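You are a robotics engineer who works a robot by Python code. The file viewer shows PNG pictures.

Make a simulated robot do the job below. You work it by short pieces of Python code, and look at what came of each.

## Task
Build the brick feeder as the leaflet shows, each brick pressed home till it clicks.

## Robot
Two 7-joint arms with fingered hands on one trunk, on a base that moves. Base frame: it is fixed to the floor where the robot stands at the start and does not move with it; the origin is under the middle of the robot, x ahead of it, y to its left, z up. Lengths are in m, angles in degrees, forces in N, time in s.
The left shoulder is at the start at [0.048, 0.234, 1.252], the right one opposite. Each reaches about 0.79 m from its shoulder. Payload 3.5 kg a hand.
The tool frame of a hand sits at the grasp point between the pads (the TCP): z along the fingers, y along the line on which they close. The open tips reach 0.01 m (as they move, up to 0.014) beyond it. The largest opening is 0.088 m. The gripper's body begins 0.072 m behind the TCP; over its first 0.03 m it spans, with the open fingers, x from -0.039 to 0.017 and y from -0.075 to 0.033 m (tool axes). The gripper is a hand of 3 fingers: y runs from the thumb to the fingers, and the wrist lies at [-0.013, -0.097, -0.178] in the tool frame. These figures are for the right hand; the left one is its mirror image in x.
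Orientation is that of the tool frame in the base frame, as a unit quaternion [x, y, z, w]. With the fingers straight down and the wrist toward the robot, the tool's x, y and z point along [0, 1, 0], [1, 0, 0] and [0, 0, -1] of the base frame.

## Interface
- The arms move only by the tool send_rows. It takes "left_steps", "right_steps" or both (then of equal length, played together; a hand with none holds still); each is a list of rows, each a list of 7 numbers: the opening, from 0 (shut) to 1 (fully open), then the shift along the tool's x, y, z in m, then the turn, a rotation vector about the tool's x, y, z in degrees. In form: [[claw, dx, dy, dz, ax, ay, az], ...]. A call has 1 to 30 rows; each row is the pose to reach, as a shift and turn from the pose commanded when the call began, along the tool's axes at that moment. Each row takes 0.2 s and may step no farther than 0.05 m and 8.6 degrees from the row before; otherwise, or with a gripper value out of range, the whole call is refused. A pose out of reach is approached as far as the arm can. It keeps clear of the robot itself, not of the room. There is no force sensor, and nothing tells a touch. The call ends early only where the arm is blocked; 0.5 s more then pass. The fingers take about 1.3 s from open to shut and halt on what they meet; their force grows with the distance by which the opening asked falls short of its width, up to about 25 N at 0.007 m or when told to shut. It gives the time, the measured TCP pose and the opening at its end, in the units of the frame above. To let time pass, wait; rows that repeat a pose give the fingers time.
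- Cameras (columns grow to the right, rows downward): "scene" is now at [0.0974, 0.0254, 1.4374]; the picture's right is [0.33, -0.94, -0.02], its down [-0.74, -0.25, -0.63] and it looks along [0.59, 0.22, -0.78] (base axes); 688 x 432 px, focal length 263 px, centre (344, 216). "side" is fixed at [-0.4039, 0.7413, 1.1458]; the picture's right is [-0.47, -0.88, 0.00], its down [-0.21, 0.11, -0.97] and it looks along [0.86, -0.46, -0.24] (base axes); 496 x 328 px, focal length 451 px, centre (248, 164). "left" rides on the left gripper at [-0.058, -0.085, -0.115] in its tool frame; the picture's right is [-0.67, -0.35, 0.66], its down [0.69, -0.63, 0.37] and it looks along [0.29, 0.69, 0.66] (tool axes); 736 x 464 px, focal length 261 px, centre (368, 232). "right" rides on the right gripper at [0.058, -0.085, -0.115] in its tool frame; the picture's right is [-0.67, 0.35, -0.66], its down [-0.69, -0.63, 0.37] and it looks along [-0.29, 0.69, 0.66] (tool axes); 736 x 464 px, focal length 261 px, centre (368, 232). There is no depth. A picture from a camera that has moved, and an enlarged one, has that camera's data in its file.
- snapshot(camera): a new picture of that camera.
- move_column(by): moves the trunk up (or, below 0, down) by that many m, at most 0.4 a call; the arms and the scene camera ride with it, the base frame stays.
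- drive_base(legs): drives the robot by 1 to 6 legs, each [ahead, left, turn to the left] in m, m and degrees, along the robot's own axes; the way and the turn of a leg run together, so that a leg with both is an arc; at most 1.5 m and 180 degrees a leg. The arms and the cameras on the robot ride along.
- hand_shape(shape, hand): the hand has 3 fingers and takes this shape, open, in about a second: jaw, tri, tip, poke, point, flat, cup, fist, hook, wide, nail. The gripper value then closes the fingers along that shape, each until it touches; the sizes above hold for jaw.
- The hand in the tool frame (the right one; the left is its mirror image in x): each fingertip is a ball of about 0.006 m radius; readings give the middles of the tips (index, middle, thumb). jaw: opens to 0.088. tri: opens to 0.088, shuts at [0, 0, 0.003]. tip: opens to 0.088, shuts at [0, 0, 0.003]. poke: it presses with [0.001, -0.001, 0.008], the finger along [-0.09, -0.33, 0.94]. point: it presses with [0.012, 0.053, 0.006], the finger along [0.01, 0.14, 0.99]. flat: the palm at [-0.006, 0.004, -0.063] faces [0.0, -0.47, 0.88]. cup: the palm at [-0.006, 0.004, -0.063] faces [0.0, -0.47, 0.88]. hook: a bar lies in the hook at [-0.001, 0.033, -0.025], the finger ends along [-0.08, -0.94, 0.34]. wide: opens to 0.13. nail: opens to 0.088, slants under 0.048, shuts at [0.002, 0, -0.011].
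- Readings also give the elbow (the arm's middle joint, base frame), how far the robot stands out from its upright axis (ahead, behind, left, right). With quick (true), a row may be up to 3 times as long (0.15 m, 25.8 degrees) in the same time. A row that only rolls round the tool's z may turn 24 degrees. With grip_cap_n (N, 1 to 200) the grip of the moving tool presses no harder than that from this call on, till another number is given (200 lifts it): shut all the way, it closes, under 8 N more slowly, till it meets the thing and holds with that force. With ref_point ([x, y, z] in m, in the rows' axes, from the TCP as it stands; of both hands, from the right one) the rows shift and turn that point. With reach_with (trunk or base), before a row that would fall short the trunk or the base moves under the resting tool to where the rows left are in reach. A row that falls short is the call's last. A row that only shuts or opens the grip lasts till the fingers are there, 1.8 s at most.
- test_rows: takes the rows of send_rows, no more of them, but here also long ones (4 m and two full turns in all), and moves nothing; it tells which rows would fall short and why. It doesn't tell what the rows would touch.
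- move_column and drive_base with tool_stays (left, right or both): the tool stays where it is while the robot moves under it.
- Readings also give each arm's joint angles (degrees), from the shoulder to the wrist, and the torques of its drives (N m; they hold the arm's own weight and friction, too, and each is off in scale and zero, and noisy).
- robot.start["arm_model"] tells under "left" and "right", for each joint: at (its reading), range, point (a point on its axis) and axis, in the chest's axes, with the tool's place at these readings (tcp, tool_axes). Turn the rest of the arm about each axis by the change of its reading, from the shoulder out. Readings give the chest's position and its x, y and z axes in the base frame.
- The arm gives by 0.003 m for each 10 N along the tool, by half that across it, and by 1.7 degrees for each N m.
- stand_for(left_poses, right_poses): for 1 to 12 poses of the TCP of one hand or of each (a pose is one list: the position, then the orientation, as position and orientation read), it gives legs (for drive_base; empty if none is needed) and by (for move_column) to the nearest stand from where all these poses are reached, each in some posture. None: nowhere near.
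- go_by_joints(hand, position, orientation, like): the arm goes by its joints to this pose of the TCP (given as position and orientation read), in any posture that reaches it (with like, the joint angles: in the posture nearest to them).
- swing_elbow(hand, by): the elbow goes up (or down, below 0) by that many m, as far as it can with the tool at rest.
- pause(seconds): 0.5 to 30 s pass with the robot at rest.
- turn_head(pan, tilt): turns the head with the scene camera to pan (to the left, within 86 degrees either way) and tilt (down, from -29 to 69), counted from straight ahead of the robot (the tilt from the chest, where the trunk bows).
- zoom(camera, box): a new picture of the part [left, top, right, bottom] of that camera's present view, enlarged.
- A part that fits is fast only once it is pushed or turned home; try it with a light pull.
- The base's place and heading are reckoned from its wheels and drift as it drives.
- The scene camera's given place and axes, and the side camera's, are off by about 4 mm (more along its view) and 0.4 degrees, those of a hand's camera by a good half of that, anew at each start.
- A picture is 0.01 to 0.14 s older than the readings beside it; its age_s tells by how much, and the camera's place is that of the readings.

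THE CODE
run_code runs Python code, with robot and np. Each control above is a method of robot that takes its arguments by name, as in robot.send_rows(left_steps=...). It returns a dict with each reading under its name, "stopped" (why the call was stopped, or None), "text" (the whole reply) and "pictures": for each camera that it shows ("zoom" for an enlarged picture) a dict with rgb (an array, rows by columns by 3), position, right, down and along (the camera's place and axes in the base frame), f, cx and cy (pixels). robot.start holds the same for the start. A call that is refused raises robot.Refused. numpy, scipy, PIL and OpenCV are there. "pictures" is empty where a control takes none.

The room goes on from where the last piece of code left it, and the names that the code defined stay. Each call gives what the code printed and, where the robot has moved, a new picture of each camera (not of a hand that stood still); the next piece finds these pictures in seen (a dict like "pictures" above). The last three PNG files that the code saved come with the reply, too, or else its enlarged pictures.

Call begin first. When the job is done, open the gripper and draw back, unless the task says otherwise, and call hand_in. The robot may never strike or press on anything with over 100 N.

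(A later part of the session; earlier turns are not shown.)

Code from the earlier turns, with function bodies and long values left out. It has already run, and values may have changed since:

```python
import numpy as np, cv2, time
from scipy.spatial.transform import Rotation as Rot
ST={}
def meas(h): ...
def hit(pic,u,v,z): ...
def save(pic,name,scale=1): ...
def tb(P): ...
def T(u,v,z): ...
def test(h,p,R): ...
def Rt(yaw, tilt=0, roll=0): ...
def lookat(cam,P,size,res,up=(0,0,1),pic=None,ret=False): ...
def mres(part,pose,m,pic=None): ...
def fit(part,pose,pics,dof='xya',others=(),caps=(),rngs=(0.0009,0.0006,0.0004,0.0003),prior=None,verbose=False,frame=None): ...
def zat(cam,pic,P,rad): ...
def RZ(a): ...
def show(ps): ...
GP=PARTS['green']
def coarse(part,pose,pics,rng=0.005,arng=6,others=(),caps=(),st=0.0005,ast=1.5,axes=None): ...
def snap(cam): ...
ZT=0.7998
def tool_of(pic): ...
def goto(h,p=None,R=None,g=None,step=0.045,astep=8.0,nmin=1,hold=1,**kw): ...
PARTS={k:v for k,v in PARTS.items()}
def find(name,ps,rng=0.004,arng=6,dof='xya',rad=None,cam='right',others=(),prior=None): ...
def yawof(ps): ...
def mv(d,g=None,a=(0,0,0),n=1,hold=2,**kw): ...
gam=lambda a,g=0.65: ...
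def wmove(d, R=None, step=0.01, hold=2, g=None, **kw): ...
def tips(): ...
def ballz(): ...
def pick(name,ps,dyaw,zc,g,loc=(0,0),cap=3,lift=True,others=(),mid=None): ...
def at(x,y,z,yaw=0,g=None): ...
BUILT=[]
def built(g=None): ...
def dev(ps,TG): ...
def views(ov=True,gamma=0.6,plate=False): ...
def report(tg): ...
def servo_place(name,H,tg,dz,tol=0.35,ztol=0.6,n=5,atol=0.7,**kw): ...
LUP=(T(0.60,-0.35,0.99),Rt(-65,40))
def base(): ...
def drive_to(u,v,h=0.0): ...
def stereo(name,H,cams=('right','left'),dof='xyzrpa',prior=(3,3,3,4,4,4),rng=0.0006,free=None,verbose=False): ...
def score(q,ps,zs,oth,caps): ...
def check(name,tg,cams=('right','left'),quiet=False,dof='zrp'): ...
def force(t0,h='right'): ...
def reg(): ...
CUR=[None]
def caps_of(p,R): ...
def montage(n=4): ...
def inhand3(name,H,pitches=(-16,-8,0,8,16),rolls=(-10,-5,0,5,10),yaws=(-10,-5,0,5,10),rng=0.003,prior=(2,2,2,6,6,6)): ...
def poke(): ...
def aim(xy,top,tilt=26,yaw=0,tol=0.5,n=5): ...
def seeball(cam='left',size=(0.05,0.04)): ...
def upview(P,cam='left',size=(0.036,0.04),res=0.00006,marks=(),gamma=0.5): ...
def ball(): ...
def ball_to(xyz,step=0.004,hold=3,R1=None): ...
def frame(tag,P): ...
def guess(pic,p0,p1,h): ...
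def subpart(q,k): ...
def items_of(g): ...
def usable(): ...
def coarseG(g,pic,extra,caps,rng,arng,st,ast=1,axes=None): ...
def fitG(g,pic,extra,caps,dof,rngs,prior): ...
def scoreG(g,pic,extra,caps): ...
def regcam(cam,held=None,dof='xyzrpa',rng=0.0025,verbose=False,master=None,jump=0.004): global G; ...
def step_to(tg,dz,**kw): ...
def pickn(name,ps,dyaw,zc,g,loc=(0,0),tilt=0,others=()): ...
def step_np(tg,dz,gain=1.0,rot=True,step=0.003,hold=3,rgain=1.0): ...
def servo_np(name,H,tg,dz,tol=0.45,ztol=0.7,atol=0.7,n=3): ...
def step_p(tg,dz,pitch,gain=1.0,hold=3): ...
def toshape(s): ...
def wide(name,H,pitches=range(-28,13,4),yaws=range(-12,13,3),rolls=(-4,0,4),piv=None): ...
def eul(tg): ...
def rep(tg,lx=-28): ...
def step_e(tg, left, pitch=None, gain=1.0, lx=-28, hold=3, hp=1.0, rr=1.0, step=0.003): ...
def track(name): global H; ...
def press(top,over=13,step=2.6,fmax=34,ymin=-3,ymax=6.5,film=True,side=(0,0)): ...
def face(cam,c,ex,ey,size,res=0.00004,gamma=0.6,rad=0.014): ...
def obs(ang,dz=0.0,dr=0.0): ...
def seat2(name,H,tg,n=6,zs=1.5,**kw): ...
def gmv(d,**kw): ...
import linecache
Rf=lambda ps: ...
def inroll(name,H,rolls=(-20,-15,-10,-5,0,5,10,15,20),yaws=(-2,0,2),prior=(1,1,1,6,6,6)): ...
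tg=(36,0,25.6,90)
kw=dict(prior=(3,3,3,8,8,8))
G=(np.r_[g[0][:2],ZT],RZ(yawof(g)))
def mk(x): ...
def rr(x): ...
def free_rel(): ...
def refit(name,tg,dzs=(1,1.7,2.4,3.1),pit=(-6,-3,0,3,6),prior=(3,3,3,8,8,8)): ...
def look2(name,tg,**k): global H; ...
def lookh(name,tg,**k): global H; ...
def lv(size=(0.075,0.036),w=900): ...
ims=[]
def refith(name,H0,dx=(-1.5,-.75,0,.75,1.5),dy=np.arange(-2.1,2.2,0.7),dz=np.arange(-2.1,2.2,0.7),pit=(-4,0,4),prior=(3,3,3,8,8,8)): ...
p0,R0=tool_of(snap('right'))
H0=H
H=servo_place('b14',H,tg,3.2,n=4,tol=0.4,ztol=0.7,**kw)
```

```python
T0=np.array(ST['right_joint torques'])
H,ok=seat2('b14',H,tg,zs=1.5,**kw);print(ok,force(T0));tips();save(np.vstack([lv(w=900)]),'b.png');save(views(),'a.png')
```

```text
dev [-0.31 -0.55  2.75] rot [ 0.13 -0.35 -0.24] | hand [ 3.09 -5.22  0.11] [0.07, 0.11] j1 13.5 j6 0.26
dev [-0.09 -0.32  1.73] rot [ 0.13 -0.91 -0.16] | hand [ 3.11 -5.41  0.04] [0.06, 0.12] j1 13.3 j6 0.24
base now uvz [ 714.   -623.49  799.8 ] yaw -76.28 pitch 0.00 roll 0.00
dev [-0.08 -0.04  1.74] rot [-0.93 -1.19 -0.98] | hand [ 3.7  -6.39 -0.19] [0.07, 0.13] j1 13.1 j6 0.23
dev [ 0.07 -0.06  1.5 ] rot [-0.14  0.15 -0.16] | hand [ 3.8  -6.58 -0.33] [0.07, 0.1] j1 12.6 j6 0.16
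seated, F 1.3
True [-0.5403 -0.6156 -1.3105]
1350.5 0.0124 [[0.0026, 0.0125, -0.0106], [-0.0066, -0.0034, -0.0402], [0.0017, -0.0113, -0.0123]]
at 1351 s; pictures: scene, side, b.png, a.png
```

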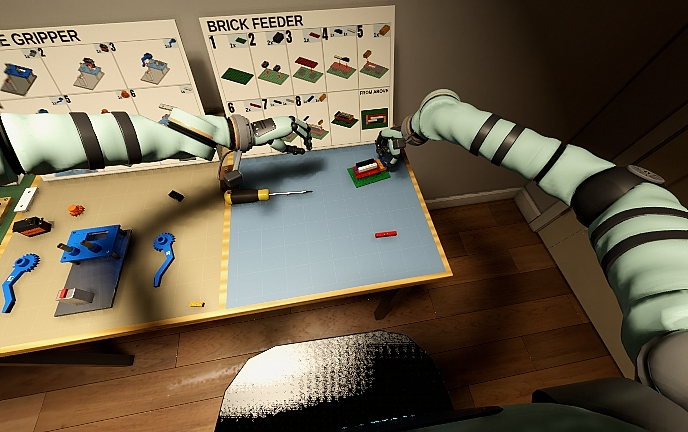

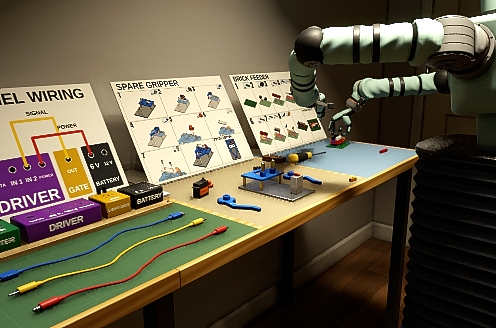

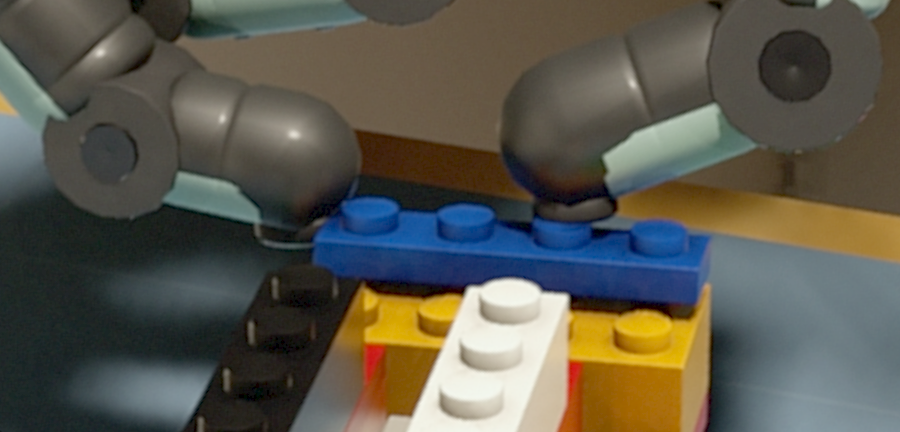

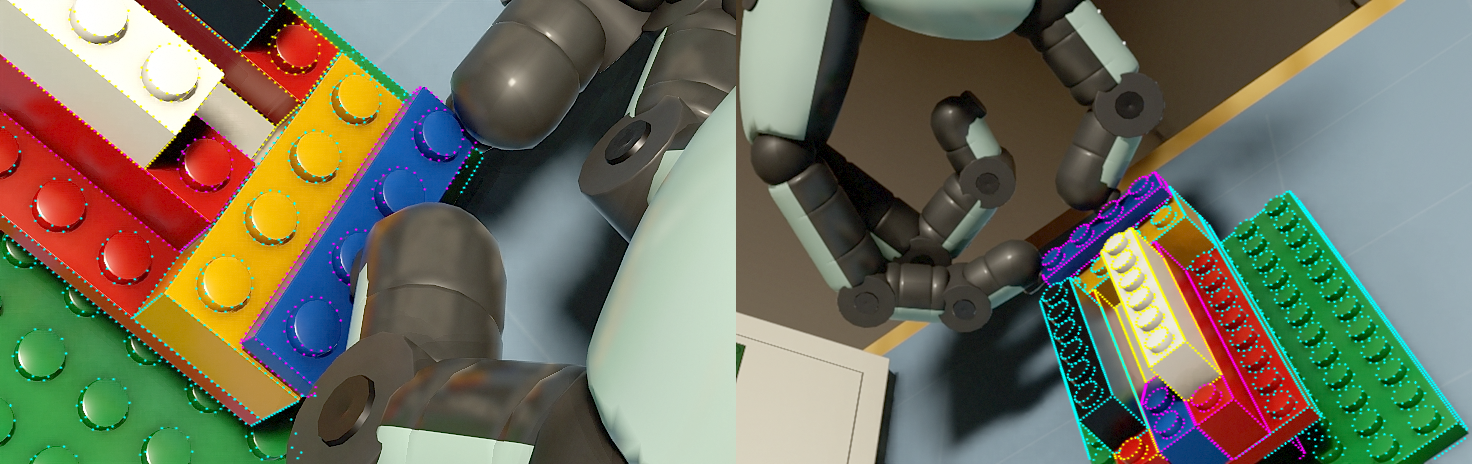

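```python
ims=[]
for i in range(5):
    gmv([0,0,-1.3],hold=2,grip_cap_n=20)
    H=stereo('b14',H,free=stereo.rel,rng=0,**kw);d,a=report(tg);F=force(T0);print('   F',np.round(F,1),ST['right_fingertips'][0],ST['right_fingertips'][2])
    if -F[2]>15 or d[2]<0.15 or abs(a[1])>7 or np.hypot(*d[:2])>0.6: break
save(lv(),'b.png');save(views(),'a.png')
```

```text
dev [ 0.05 -0.04  1.43] rot [-0.35  0.9  -0.16] | hand [ 3.97 -6.73 -0.58] [0.07, 0.11] j1 11.9 j6 -0.02
   F [ 0.2  0.  -3.3] [0.0026, 0.0125, -0.0106] [0.0017, -0.0113, -0.0123]
dev [ 0.02 -0.05  1.36] rot [-0.25  2.15 -0.24] | hand [ 4.16 -7.07 -0.87] [0.08, 0.11] j1 10.7 j6 -0.15
   F [-0.3 -0.1 -5.5] [0.0018, 0.0105, -0.0103] [0.0017, -0.0113, -0.0123]
dev [ 0.03 -0.04  1.27] rot [-0.38  3.52 -0.29] | hand [ 4.46 -7.16 -1.08] [0.09, 0.11] j1 9.7 j6 -0.48
   F [ 0.7 -0.3 -7.4] [0.0029, 0.0105, -0.0115] [0.0017, -0.0113, -0.0123]
dev [0.06 0.01 1.02] rot [-1.11  6.43 -0.01] | hand [ 4.48 -7.   -1.31] [0.08, 0.11] j1 8.3 j6 -0.46
   F [-1.  -1.1 -9.2] [0.0029, 0.0105, -0.0115] [0.0014, -0.0123, -0.0135]
dev [0.01 0.04 0.9 ] rot [-1.36  6.22  0.06] | hand [ 4.61 -6.93 -1.55] [0.1, 0.11] j1 7.8 j6 -0.63
   F [ -1.7  -1.9 -10.7] [0.0029, 0.0105, -0.0115] [0.0014, -0.0123, -0.0135]
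at 1354 s; pictures: scene, side, b.png, a.png
```

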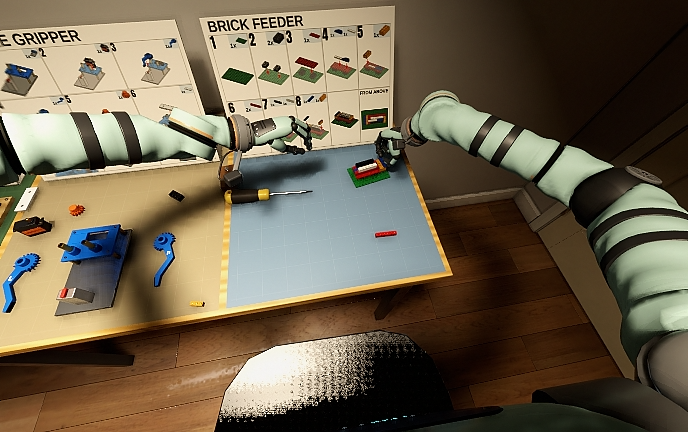

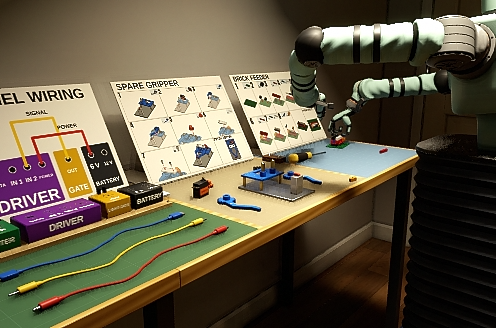

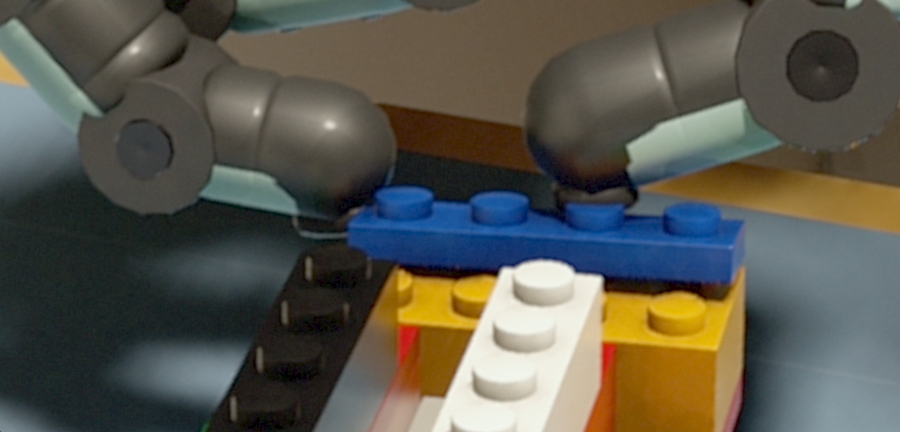

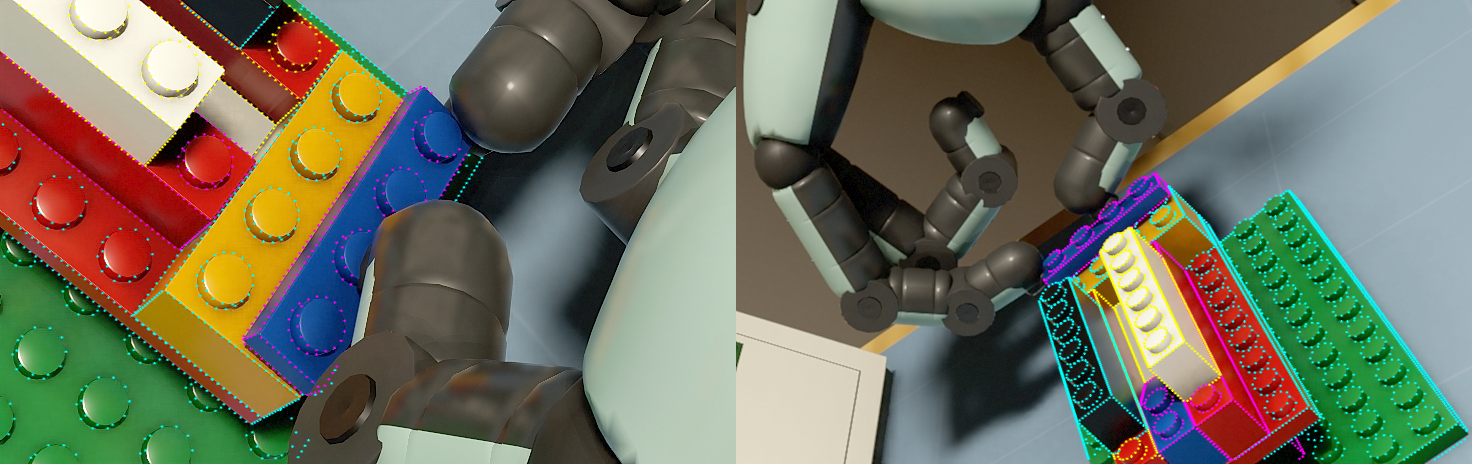

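```python
for i in range(3):
    gmv([-0.7,0,-1.3],hold=2)
    H=stereo('b14',H,free=stereo.rel,rng=0,**kw);d,a=report(tg);F=force(T0);print('   F',np.round(F,1),ST['right_fingertips'][0],ST['right_fingertips'][2])
    if -F[2]>17 or d[2]<0.3 or abs(a[1])>9 or np.hypot(*d[:2])>0.6: break
save(lv(),'b.png');save(views(),'a.png')
```

```text
dev [-0.03 -0.01  0.85] rot [-1.27  5.01 -0.15] | hand [ 4.77 -7.21 -1.73] [0.11, 0.11] j1 6.5 j6 -0.78
   F [ -1.7  -1.2 -13.4] [0.0026, 0.0108, -0.012] [0.0014, -0.0123, -0.0135]
base now uvz [ 715.14 -625.02  799.8 ] yaw -76.56 pitch 0.00 roll 0.00
dev [-0.01 -0.01  0.74] rot [-1.22  3.19 -0.23] | hand [ 4.69 -7.58 -2.  ] [0.1, 0.11] j1 5.7 j6 -0.66
   F [ -3.5  -0.6 -15.5] [0.0026, 0.0108, -0.012] [0.0014, -0.0123, -0.0135]
dev [ 0.   -0.04  0.61] rot [-1.04  2.03 -0.14] | hand [ 4.62 -7.89 -2.07] [0.08, 0.1] j1 4.7 j6 -0.71
   F [ -4.3  -1.6 -16.2] [0.0026, 0.0108, -0.012] [0.0014, -0.0123, -0.0135]
at 1356 s; pictures: scene, side, b.png, a.png
```

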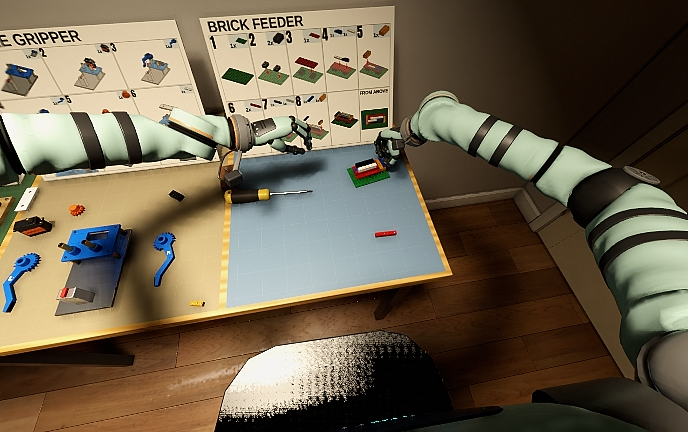

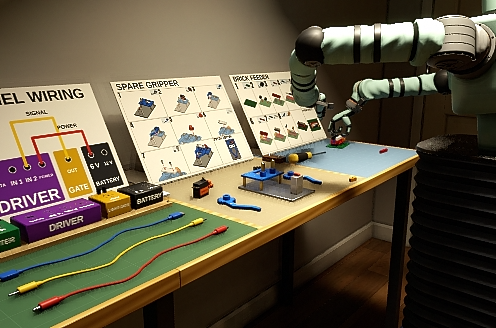

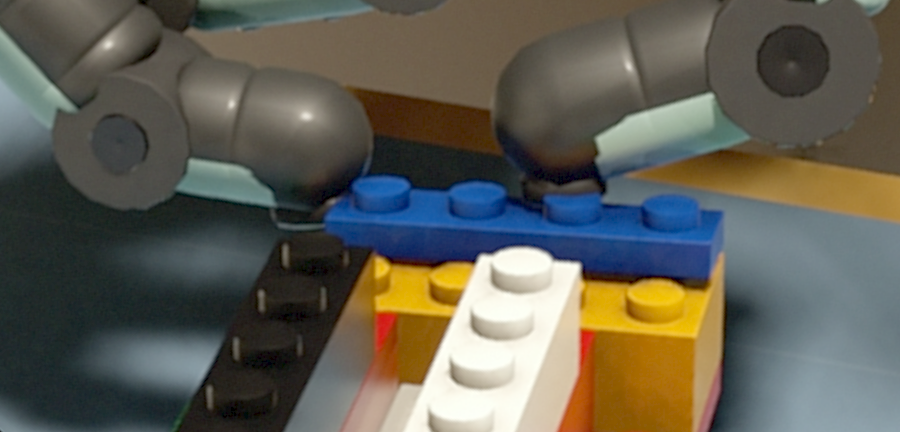

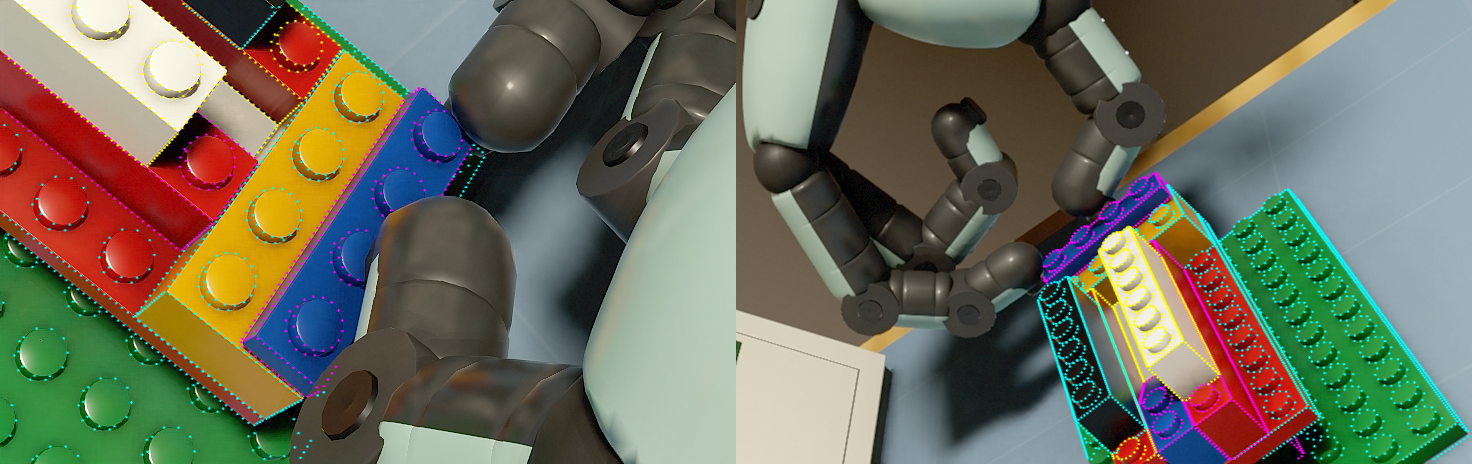

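```python
gmv([0.8,0,4.0],n=2,hold=2);print(np.round(force(T0),1))
ims=[lv()]
mv([0,0,0],g=0.27,hold=3);print(np.round(force(T0),1));tips()
ims.append(lv())
H=stereo('b14',H,free=stereo.rel,rng=0,**kw);d,a=report(tg)
save(np.vstack(ims),'b.png');save(views(),'a.png')
```

```text
[ -3.   -0.6 -10.4]
[-0.1 -2.6 -8.5]
1358.4 0.0253 [[0.0009, 0.0178, -0.0103], [-0.0064, -0.0031, -0.0405], [0.0024, -0.0187, -0.0123]]
base now uvz [ 709.97 -628.64  799.8 ] yaw -76.97 pitch 0.00 roll 0.00
!! plate seen far off by left uvz [ 708.59 -623.24  800.09] yaw -77.08 pitch -0.02 roll -0.17
dev [ 1.41  0.39 -0.37] rot [0.7  3.67 0.98] | hand [ -2.69 -13.    -1.72] [0.19, 0.07] j1 8.8 j6 -0.73
at 1359 s; pictures: scene, right, side, b.png, a.png
```

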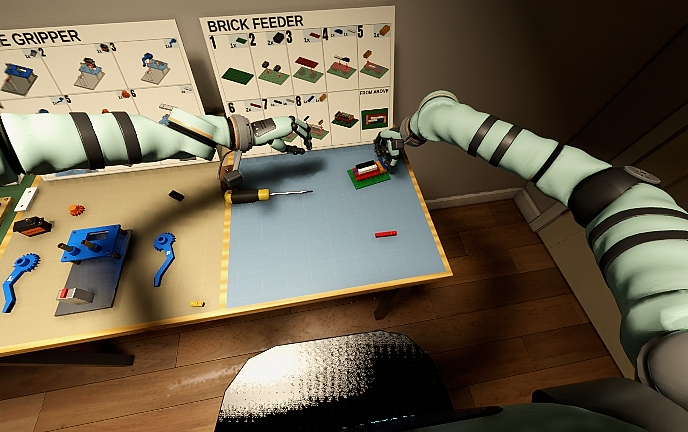

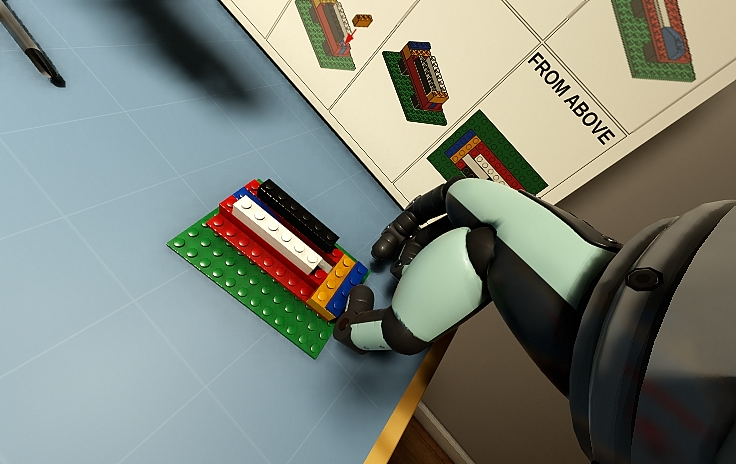

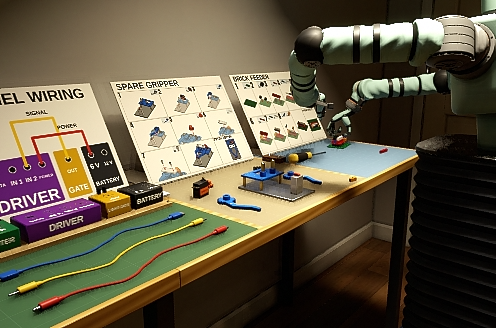

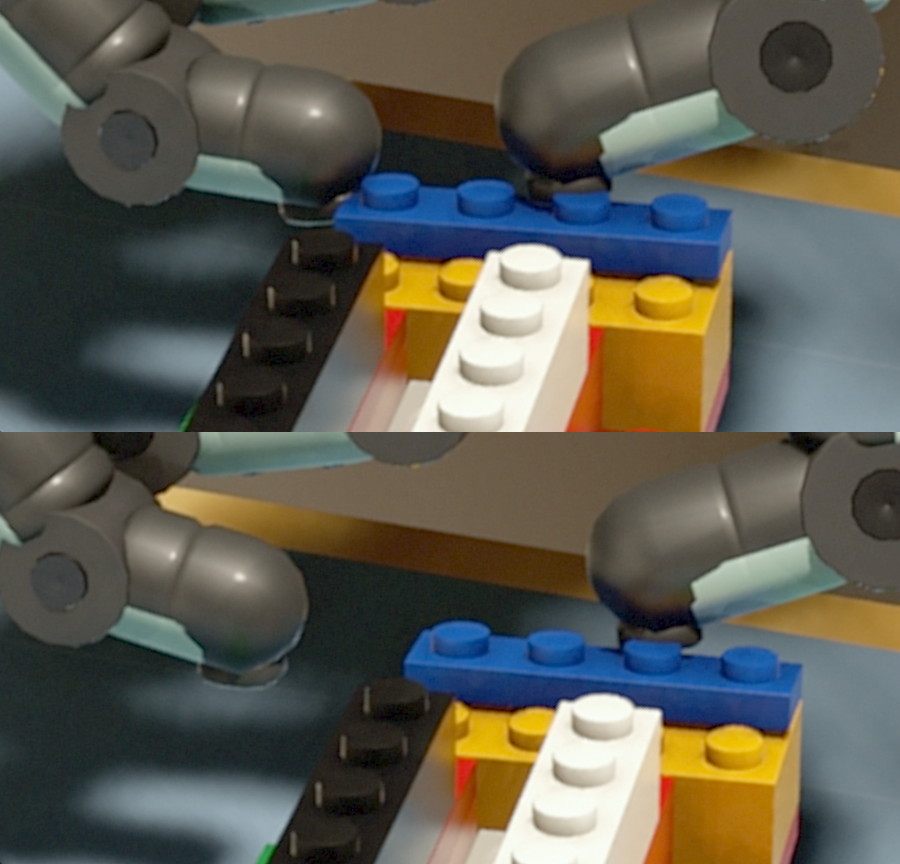

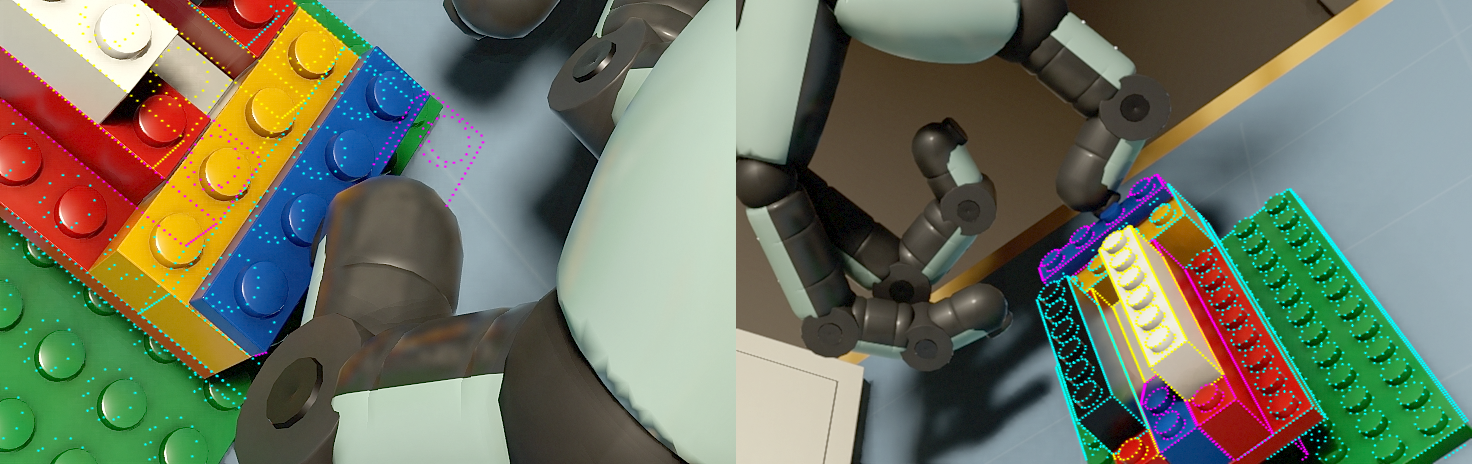

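```python
gmv([0,0,7],n=2,hold=1);gmv([0,0,35],n=3,hold=2)
CUR[0]=lambda p,R:(PARTS['b14'],at(36,0,25.6+0.5,90))
def relock():
    global G
    pic=snap('right');z=zat('right',pic,G[0]+[0,0,0.01],0.068);p,R=tool_of(z);caps=caps_of(p,R);res=[];G0=G
    g0=coarseG(G,z,[],caps,0.0045,3,0.0006)
    for dx in(-8,0,8):
        for dy in(-8,0,8):
            g=(g0[0]+g0[1].apply([dx*0.001,dy*0.001,0]),g0[1]);g=coarseG(g,z,[],caps,0.0036,1,0.0006)
            g=fitG(g,z,[],caps,'xyza',(0.0012,0.0008,0.0005),(3,3,1,2));res.append((scoreG(g,z,[],caps),fitG.q,g))
    res.sort(key=lambda t:-t[0]);print([(round(r[0],3),round(r[1],2)) for r in res]);g=res[0][2];G=(np.r_[g[0][:2],ZT],RZ(yawof(g)));print('relock',show(G))
relock()
check('b14',tg);print(dev(stereo.ps,at(*tg)));save(views(),'a.png')
```

```text
[(np.float64(0.178), np.float64(0.12)), (np.float64(0.119), np.float64(0.15)), (np.float64(0.119), np.float64(0.2)), (np.float64(0.099), np.float64(0.43)), (np.float64(0.086), np.float64(0.45)), (np.float64(0.066), np.float64(0.54)), (np.float64(0.06), np.float64(0.59)), (np.float64(0.058), np.float64(0.61)), (np.float64(0.056), np.float64(0.41))]
relock uvz [ 707.41 -624.11  799.8 ] yaw -77.56 pitch 0.00 roll 0.00
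check b14 gap (36,-12):0.40 (36,12):0.39 [0.05, 0.12]
(array([0.    , 0.    , 0.3933]), array([-0.0374,  3.0413,  0.    ]))
at 1361 s; pictures: scene, right, side, a.png
```

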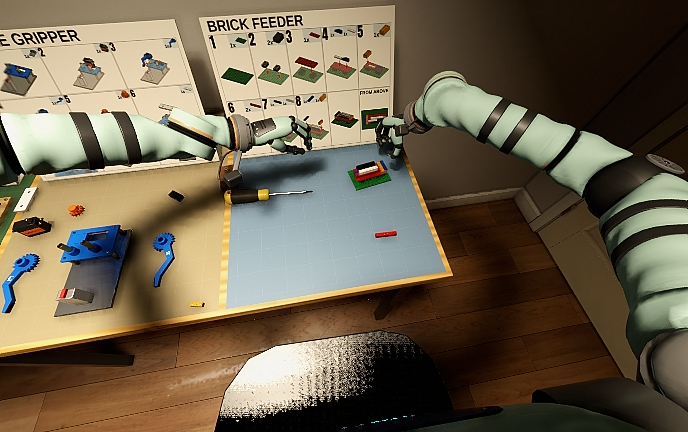

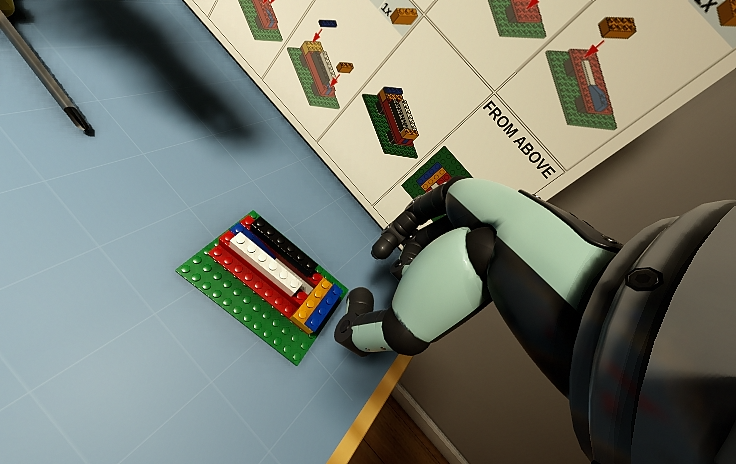

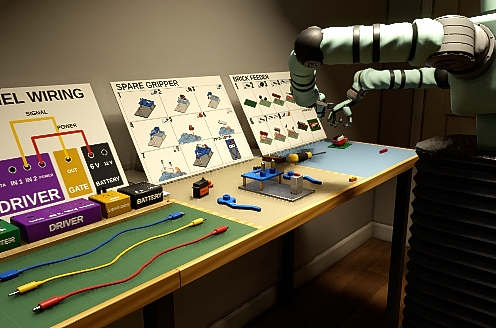

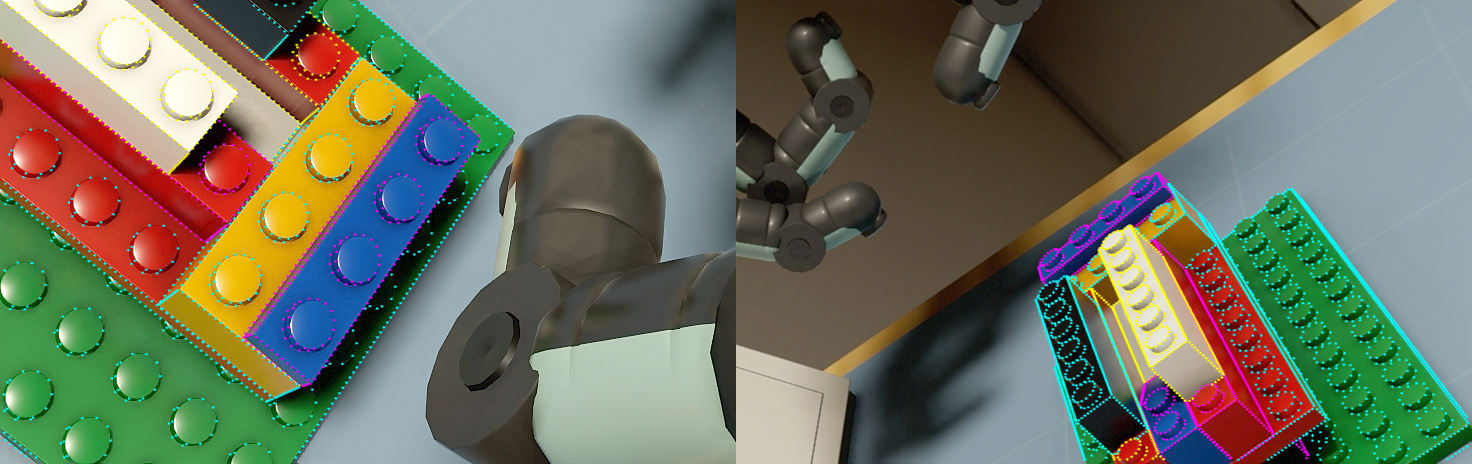

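```python
wmove([-10,0,20],step=0.02,hold=0)
poke()
goto('right',at(36,-3,25.6+3.2+40)[0],Rt(yawof(G)+90,26),step=0.03)
TOP=25.6+3.2+0.4+1.5
aim((35.3,0),TOP,yaw=0)
b=ball();im=upview(at(b[0],b[1],TOP)[0],marks=[(at(*b)[0],0.006),(at(36,0,TOP)[0],0.0003)]);
im2=upview(at(b[0],b[1],TOP)[0],cam='right',marks=[(at(*b)[0],0.006),(at(36,0,TOP)[0],0.0003)]);save(np.hstack([im,im2]),'up.png')
```

```text
aim [35.8 -0.  39.5]
at 1370 s; pictures: scene, right, side, up.png
```

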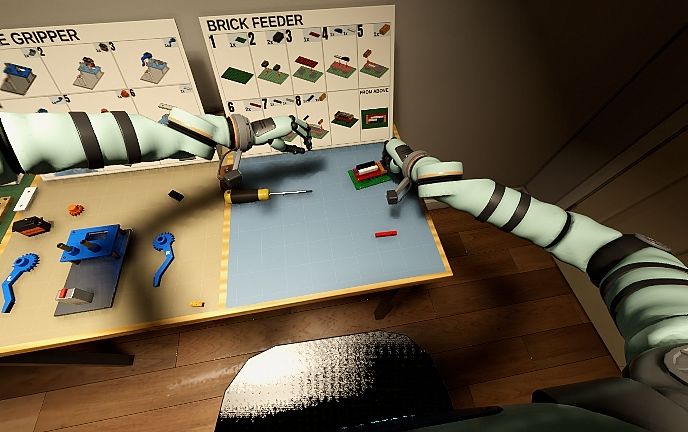

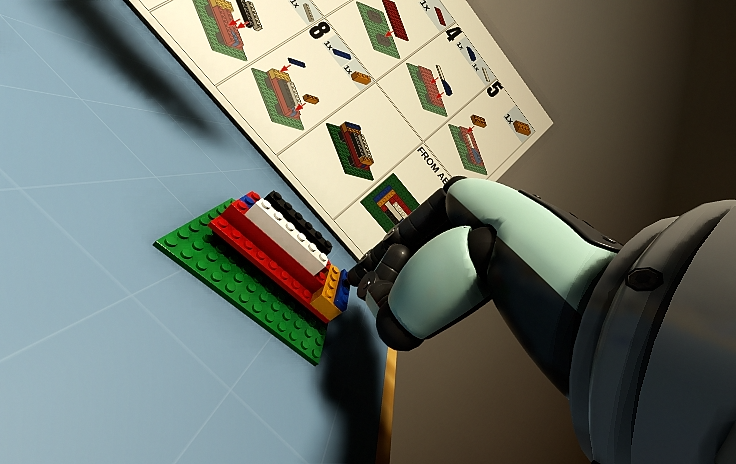

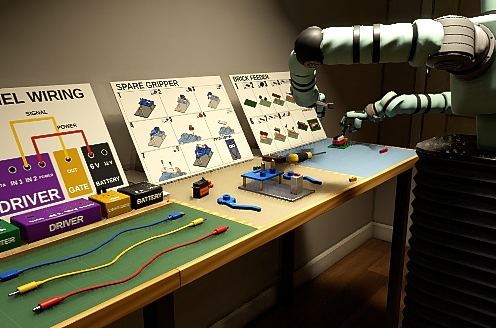

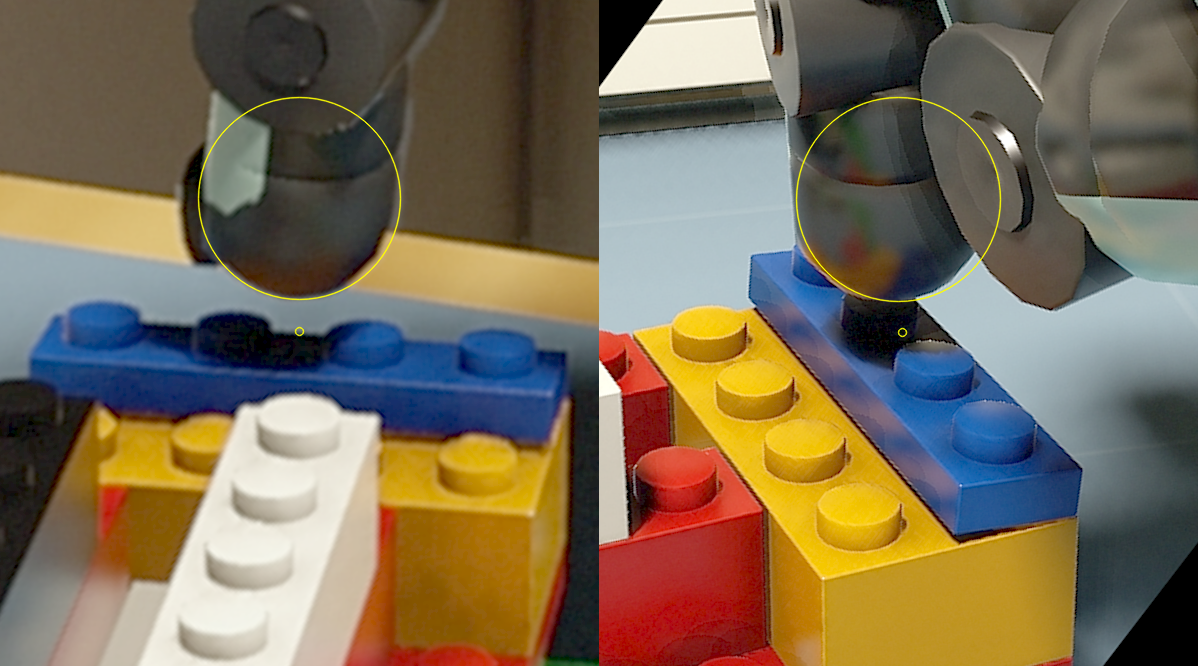

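```python
press(TOP,over=13)
CUR[0]=lambda p,R:(PARTS['b14'],at(36,0,25.6+0.1,90))
gmv([0,0,12],n=2,hold=2);relock()
check('b14',tg);print(dev(stereo.ps,at(*tg)))
a=face('right',(36,-15.9,25.6),[1,0,0],[0,0,-1],(0.02,0.012),res=0.00003);b=face('right',(32.1,0,25.6),[0,-1,0],[0,0,-1],(0.036,0.012),res=0.00003,rad=0.02)
save(np.hstack([b,a]),'a.png')
```

```text
press [35.8 -0.  39.5] 3mm:2N(2,0) 5mm:5N(2,0) 8mm:11N(2,0) 10mm:16N(2,0) 13mm:20N(2,0)
[(np.float64(0.189), np.float64(0.12)), (np.float64(0.118), np.float64(0.14)), (np.float64(0.117), np.float64(0.13)), (np.float64(0.099), np.float64(0.42)), (np.float64(0.09), np.float64(0.16)), (np.float64(0.065), np.float64(0.5)), (np.float64(0.06), np.float64(0.56)), (np.float64(0.053), np.float64(0.34)), (np.float64(0.048), np.float64(0.74))]
relock uvz [ 707.37 -625.02  799.8 ] yaw -77.56 pitch 0.00 roll 0.00
check b14 gap (36,-12):0.01 (36,12):0.04 [0.05, 0.11]
(array([0.    , 0.    , 0.0223]), array([ 0.0741,  0.0206, -0.0023]))
at 1378 s; pictures: scene, right, side, a.png
```

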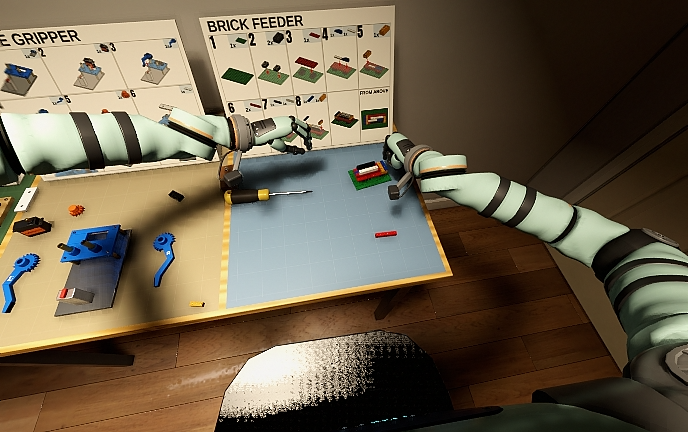

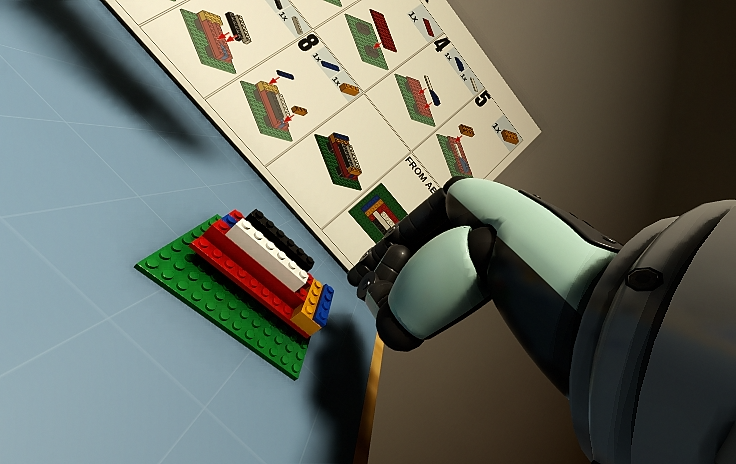

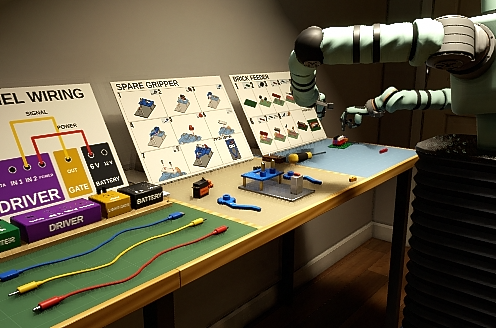

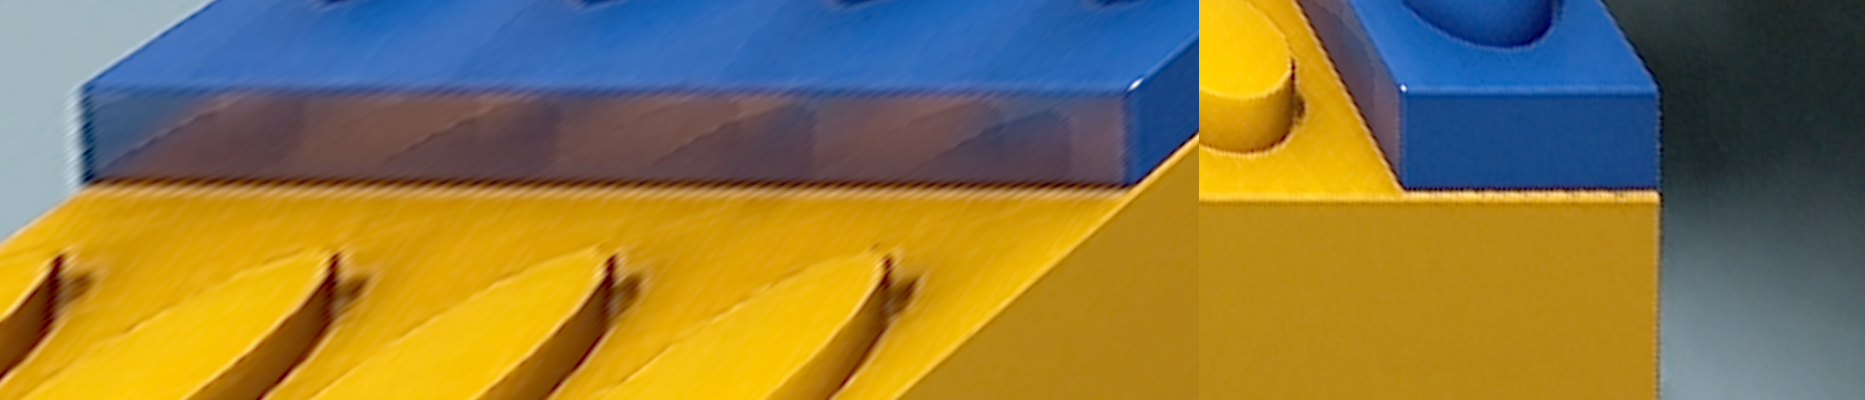

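```python
BUILT.append(('b14',36,0,25.6,90));CUR[0]=None
wmove([-30,0,45],step=0.02)
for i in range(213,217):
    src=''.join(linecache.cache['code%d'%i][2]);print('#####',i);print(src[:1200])
print(base(),show(LUP));sc=snap('scene');c=hit(sc,198,304,ZT+0.005);print(tb(c))
save(gam(lookat('scene',c,(0.16,0.11),0.16/736),0.8),'a.png')
```

```text
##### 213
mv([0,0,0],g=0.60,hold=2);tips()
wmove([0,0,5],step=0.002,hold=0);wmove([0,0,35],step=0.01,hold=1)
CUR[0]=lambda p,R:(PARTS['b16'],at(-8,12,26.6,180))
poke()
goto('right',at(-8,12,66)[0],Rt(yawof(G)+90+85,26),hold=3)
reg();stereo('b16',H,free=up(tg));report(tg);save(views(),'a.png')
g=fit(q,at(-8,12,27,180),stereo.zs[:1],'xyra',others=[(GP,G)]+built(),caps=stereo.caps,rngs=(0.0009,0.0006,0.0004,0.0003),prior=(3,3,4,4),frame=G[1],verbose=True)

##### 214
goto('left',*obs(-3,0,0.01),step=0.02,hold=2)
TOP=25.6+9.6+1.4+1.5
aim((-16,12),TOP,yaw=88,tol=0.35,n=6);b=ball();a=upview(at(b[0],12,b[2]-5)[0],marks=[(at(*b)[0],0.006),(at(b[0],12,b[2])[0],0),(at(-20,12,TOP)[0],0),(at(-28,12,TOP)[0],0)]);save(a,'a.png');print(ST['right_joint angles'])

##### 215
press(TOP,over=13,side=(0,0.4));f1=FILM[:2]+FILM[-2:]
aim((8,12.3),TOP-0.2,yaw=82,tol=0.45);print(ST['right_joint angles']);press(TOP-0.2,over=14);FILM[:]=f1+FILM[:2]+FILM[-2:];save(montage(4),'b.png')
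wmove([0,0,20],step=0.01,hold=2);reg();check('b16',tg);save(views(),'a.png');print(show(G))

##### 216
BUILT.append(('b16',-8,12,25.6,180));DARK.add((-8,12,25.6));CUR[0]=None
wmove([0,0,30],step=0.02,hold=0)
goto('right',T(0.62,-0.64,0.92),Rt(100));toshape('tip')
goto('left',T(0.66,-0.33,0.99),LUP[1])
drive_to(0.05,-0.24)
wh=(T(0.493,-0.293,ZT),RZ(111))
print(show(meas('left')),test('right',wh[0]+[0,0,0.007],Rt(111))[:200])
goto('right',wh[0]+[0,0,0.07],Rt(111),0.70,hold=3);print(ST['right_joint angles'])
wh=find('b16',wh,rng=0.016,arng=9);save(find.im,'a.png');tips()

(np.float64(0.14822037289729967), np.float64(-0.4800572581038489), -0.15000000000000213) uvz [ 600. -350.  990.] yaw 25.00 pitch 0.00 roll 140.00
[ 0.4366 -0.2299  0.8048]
at 1379 s; pictures: scene, right, side, a.png
```

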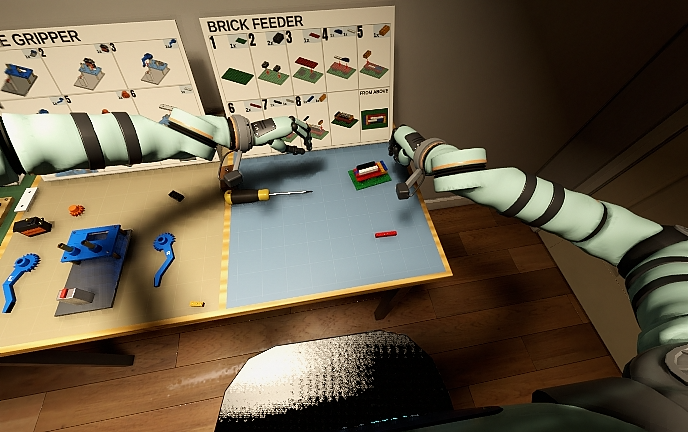

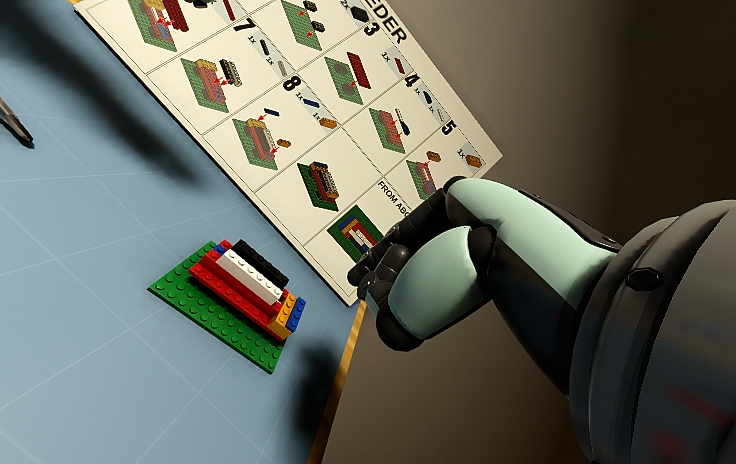

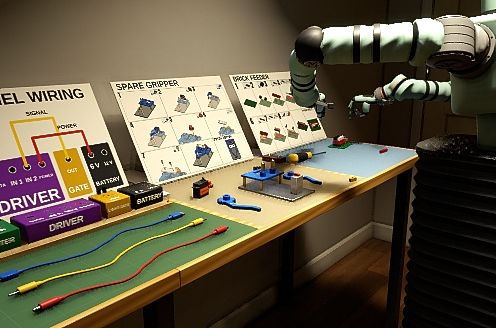

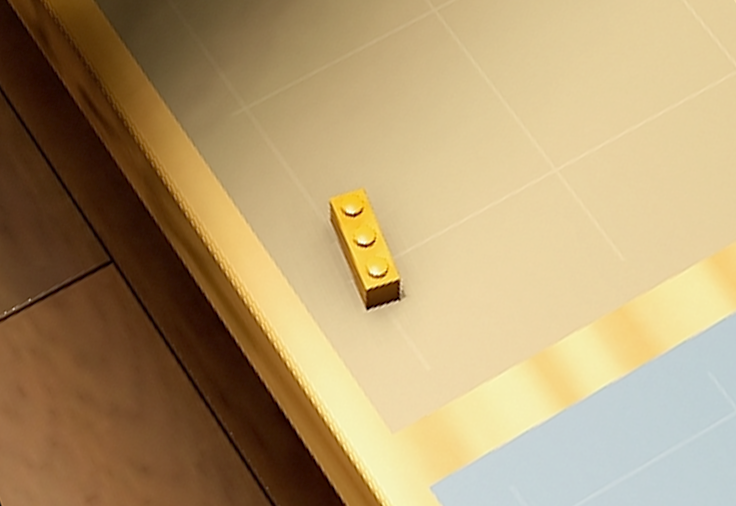

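```python
goto('right',T(0.60,-0.62,0.93),Rt(78),step=0.04,astep=7);toshape('tip')
goto('left',T(0.66,-0.33,0.99),LUP[1])
drive_to(0.04,-0.22)
sc=snap('scene');og=(T(0.440,-0.235,ZT),RZ(78))
print(show(meas('left')),show(meas('right')),test('right',og[0]+[0,0,0.007],Rt(78))[:200])
```

```text
None (np.float64(0.043597833673528597), np.float64(-0.22772379958839467), -0.15000000000000213)
uvz [549.15 -79.69 989.6 ] yaw 24.88 pitch 0.11 roll 140.41 uvz [ 491.44 -368.66  929.4 ] yaw 168.05 pitch -0.20 roll 179.64 every row is in reach
right fingertips at the last pose, as now bent (base frame): [[0.486, -0.005, 0.804], [0.502, -0.053, 0.847], [0.502, -0.101, 0.806]]
at 1387 s; pictures: scene, right, left, side
```

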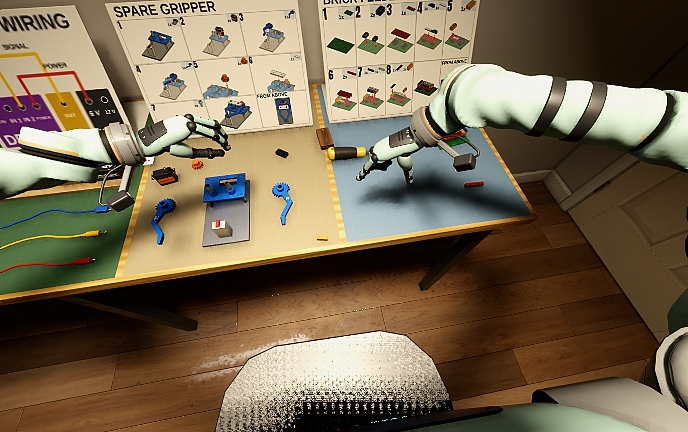

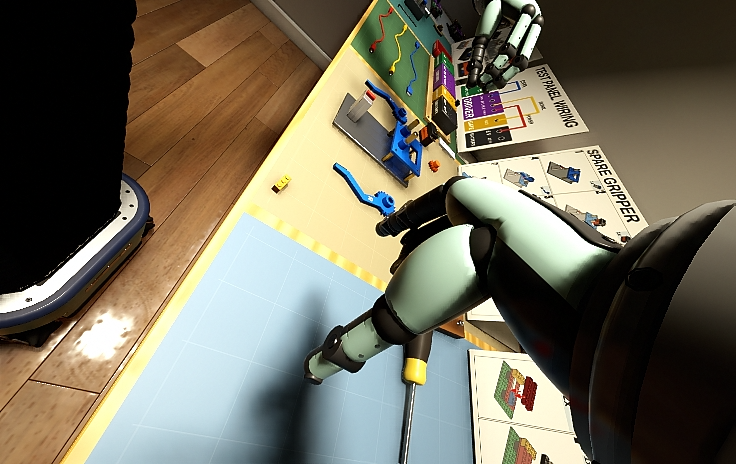

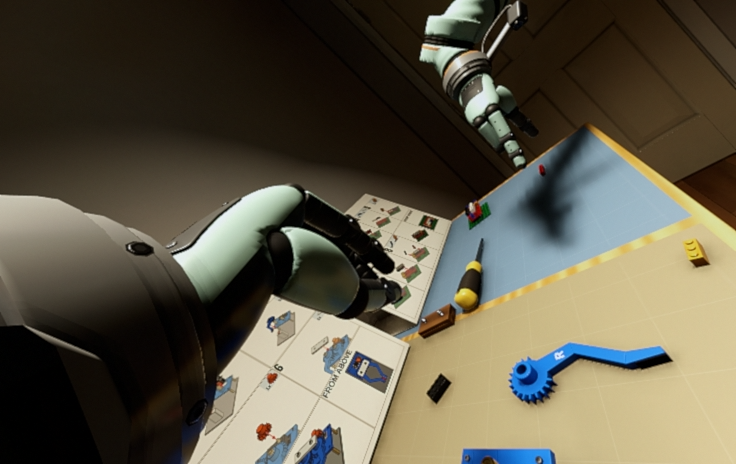

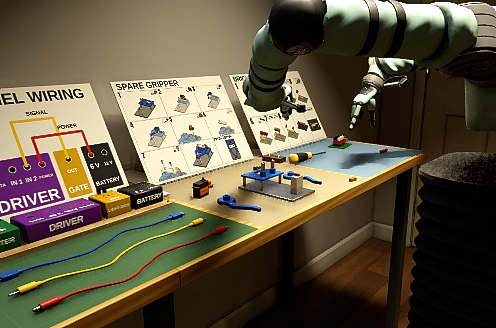

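```python
rp=snap('right');c=hit(rp,282,183,ZT+0.006);print(tb(c))
og=(np.r_[c[:2],ZT],RZ(78))
goto('right',og[0]+[0,0,0.07],Rt(78),0.42,hold=3);print(ST['right_joint angles'])
og=find('o13',og,rng=0.008,arng=9);i0=find.im
og=pick('o13',og,0,0.0078,0.42);save(np.hstack([i0,find.im]),'a.png');print(ballz());tips()
save(gam(lookat('side',og[0]+[0,0,0.008],(0.09,0.06),0.09/736),0.6),'b.png')
```

```text
[ 0.4374 -0.2349  0.8058]
[70.9, 47.1, -74.6, 116.8, 81.4, -55.6, 22.8]
fit [-0.24 -0.32  0.    0.    0.    0.08] [(237, 245, 0.079)] sd [0.04 0.06 0.27]
o13 uvz [ 439.51 -235.64  799.8 ] yaw 79.58 pitch 0.00 roll 0.00
fit [ 0.26  0.21  0.    0.    0.   -0.01] [(224, 227, 0.09)] sd [0.03 0.07 0.24]
o13 uvz [ 438.66 -236.04  799.8 ] yaw 79.57 pitch 0.00 roll 0.00
to go [-0.26  0.7   3.21] [ 0.2   0.31 -0.  ]
fit [-0.23 -0.34  0.    0.    0.    0.22] [(220, 222, 0.045)] sd [0.03 0.06 0.2 ]
o13 uvz [ 438.98 -234.92  799.8 ] yaw 79.80 pitch 0.00 roll 0.00
to go [-1.1   0.98  2.13] [ 0.32 -0.34 -0.15]
fit [0.2  0.2  0.   0.   0.   0.01] [(220, 222, 0.044)] sd [0.03 0.06 0.2 ]
o13 uvz [ 438.97 -234.93  799.8 ] yaw 79.81 pitch 0.00 roll 0.00
to go [-1.18  0.9  15.93] [ 0.32 -0.34 -0.16]
fit [ 0.09 -0.28  0.    0.    0.   -0.11] [(244, 246, 0.071)] sd [0.03 0.06 0.21]
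o13 uvz [ 440.12 -236.34  799.8 ] yaw 79.70 pitch 0.00 roll 0.00
to go [ 2.39 -1.12 -0.61] [-0.36  0.13 -0.15]
fit [-0.29  0.23  0.    0.    0.   -0.04] [(244, 246, 0.041)] sd [0.03 0.05 0.22]
o13 uvz [ 439.81 -236.62  799.8 ] yaw 79.66 pitch 0.00 roll 0.00
to go [-0.12  0.63  0.88] [0.15 0.17 0.46]
0.008674286002233744
1395.4 0.0379 [[0.0002, 0.0237, 0.0031], [-0.0079, -0.0028, -0.0406], [0.0003, -0.0251, 0.0022]]
at 1395 s; pictures: scene, right, side, a.png, b.png
```

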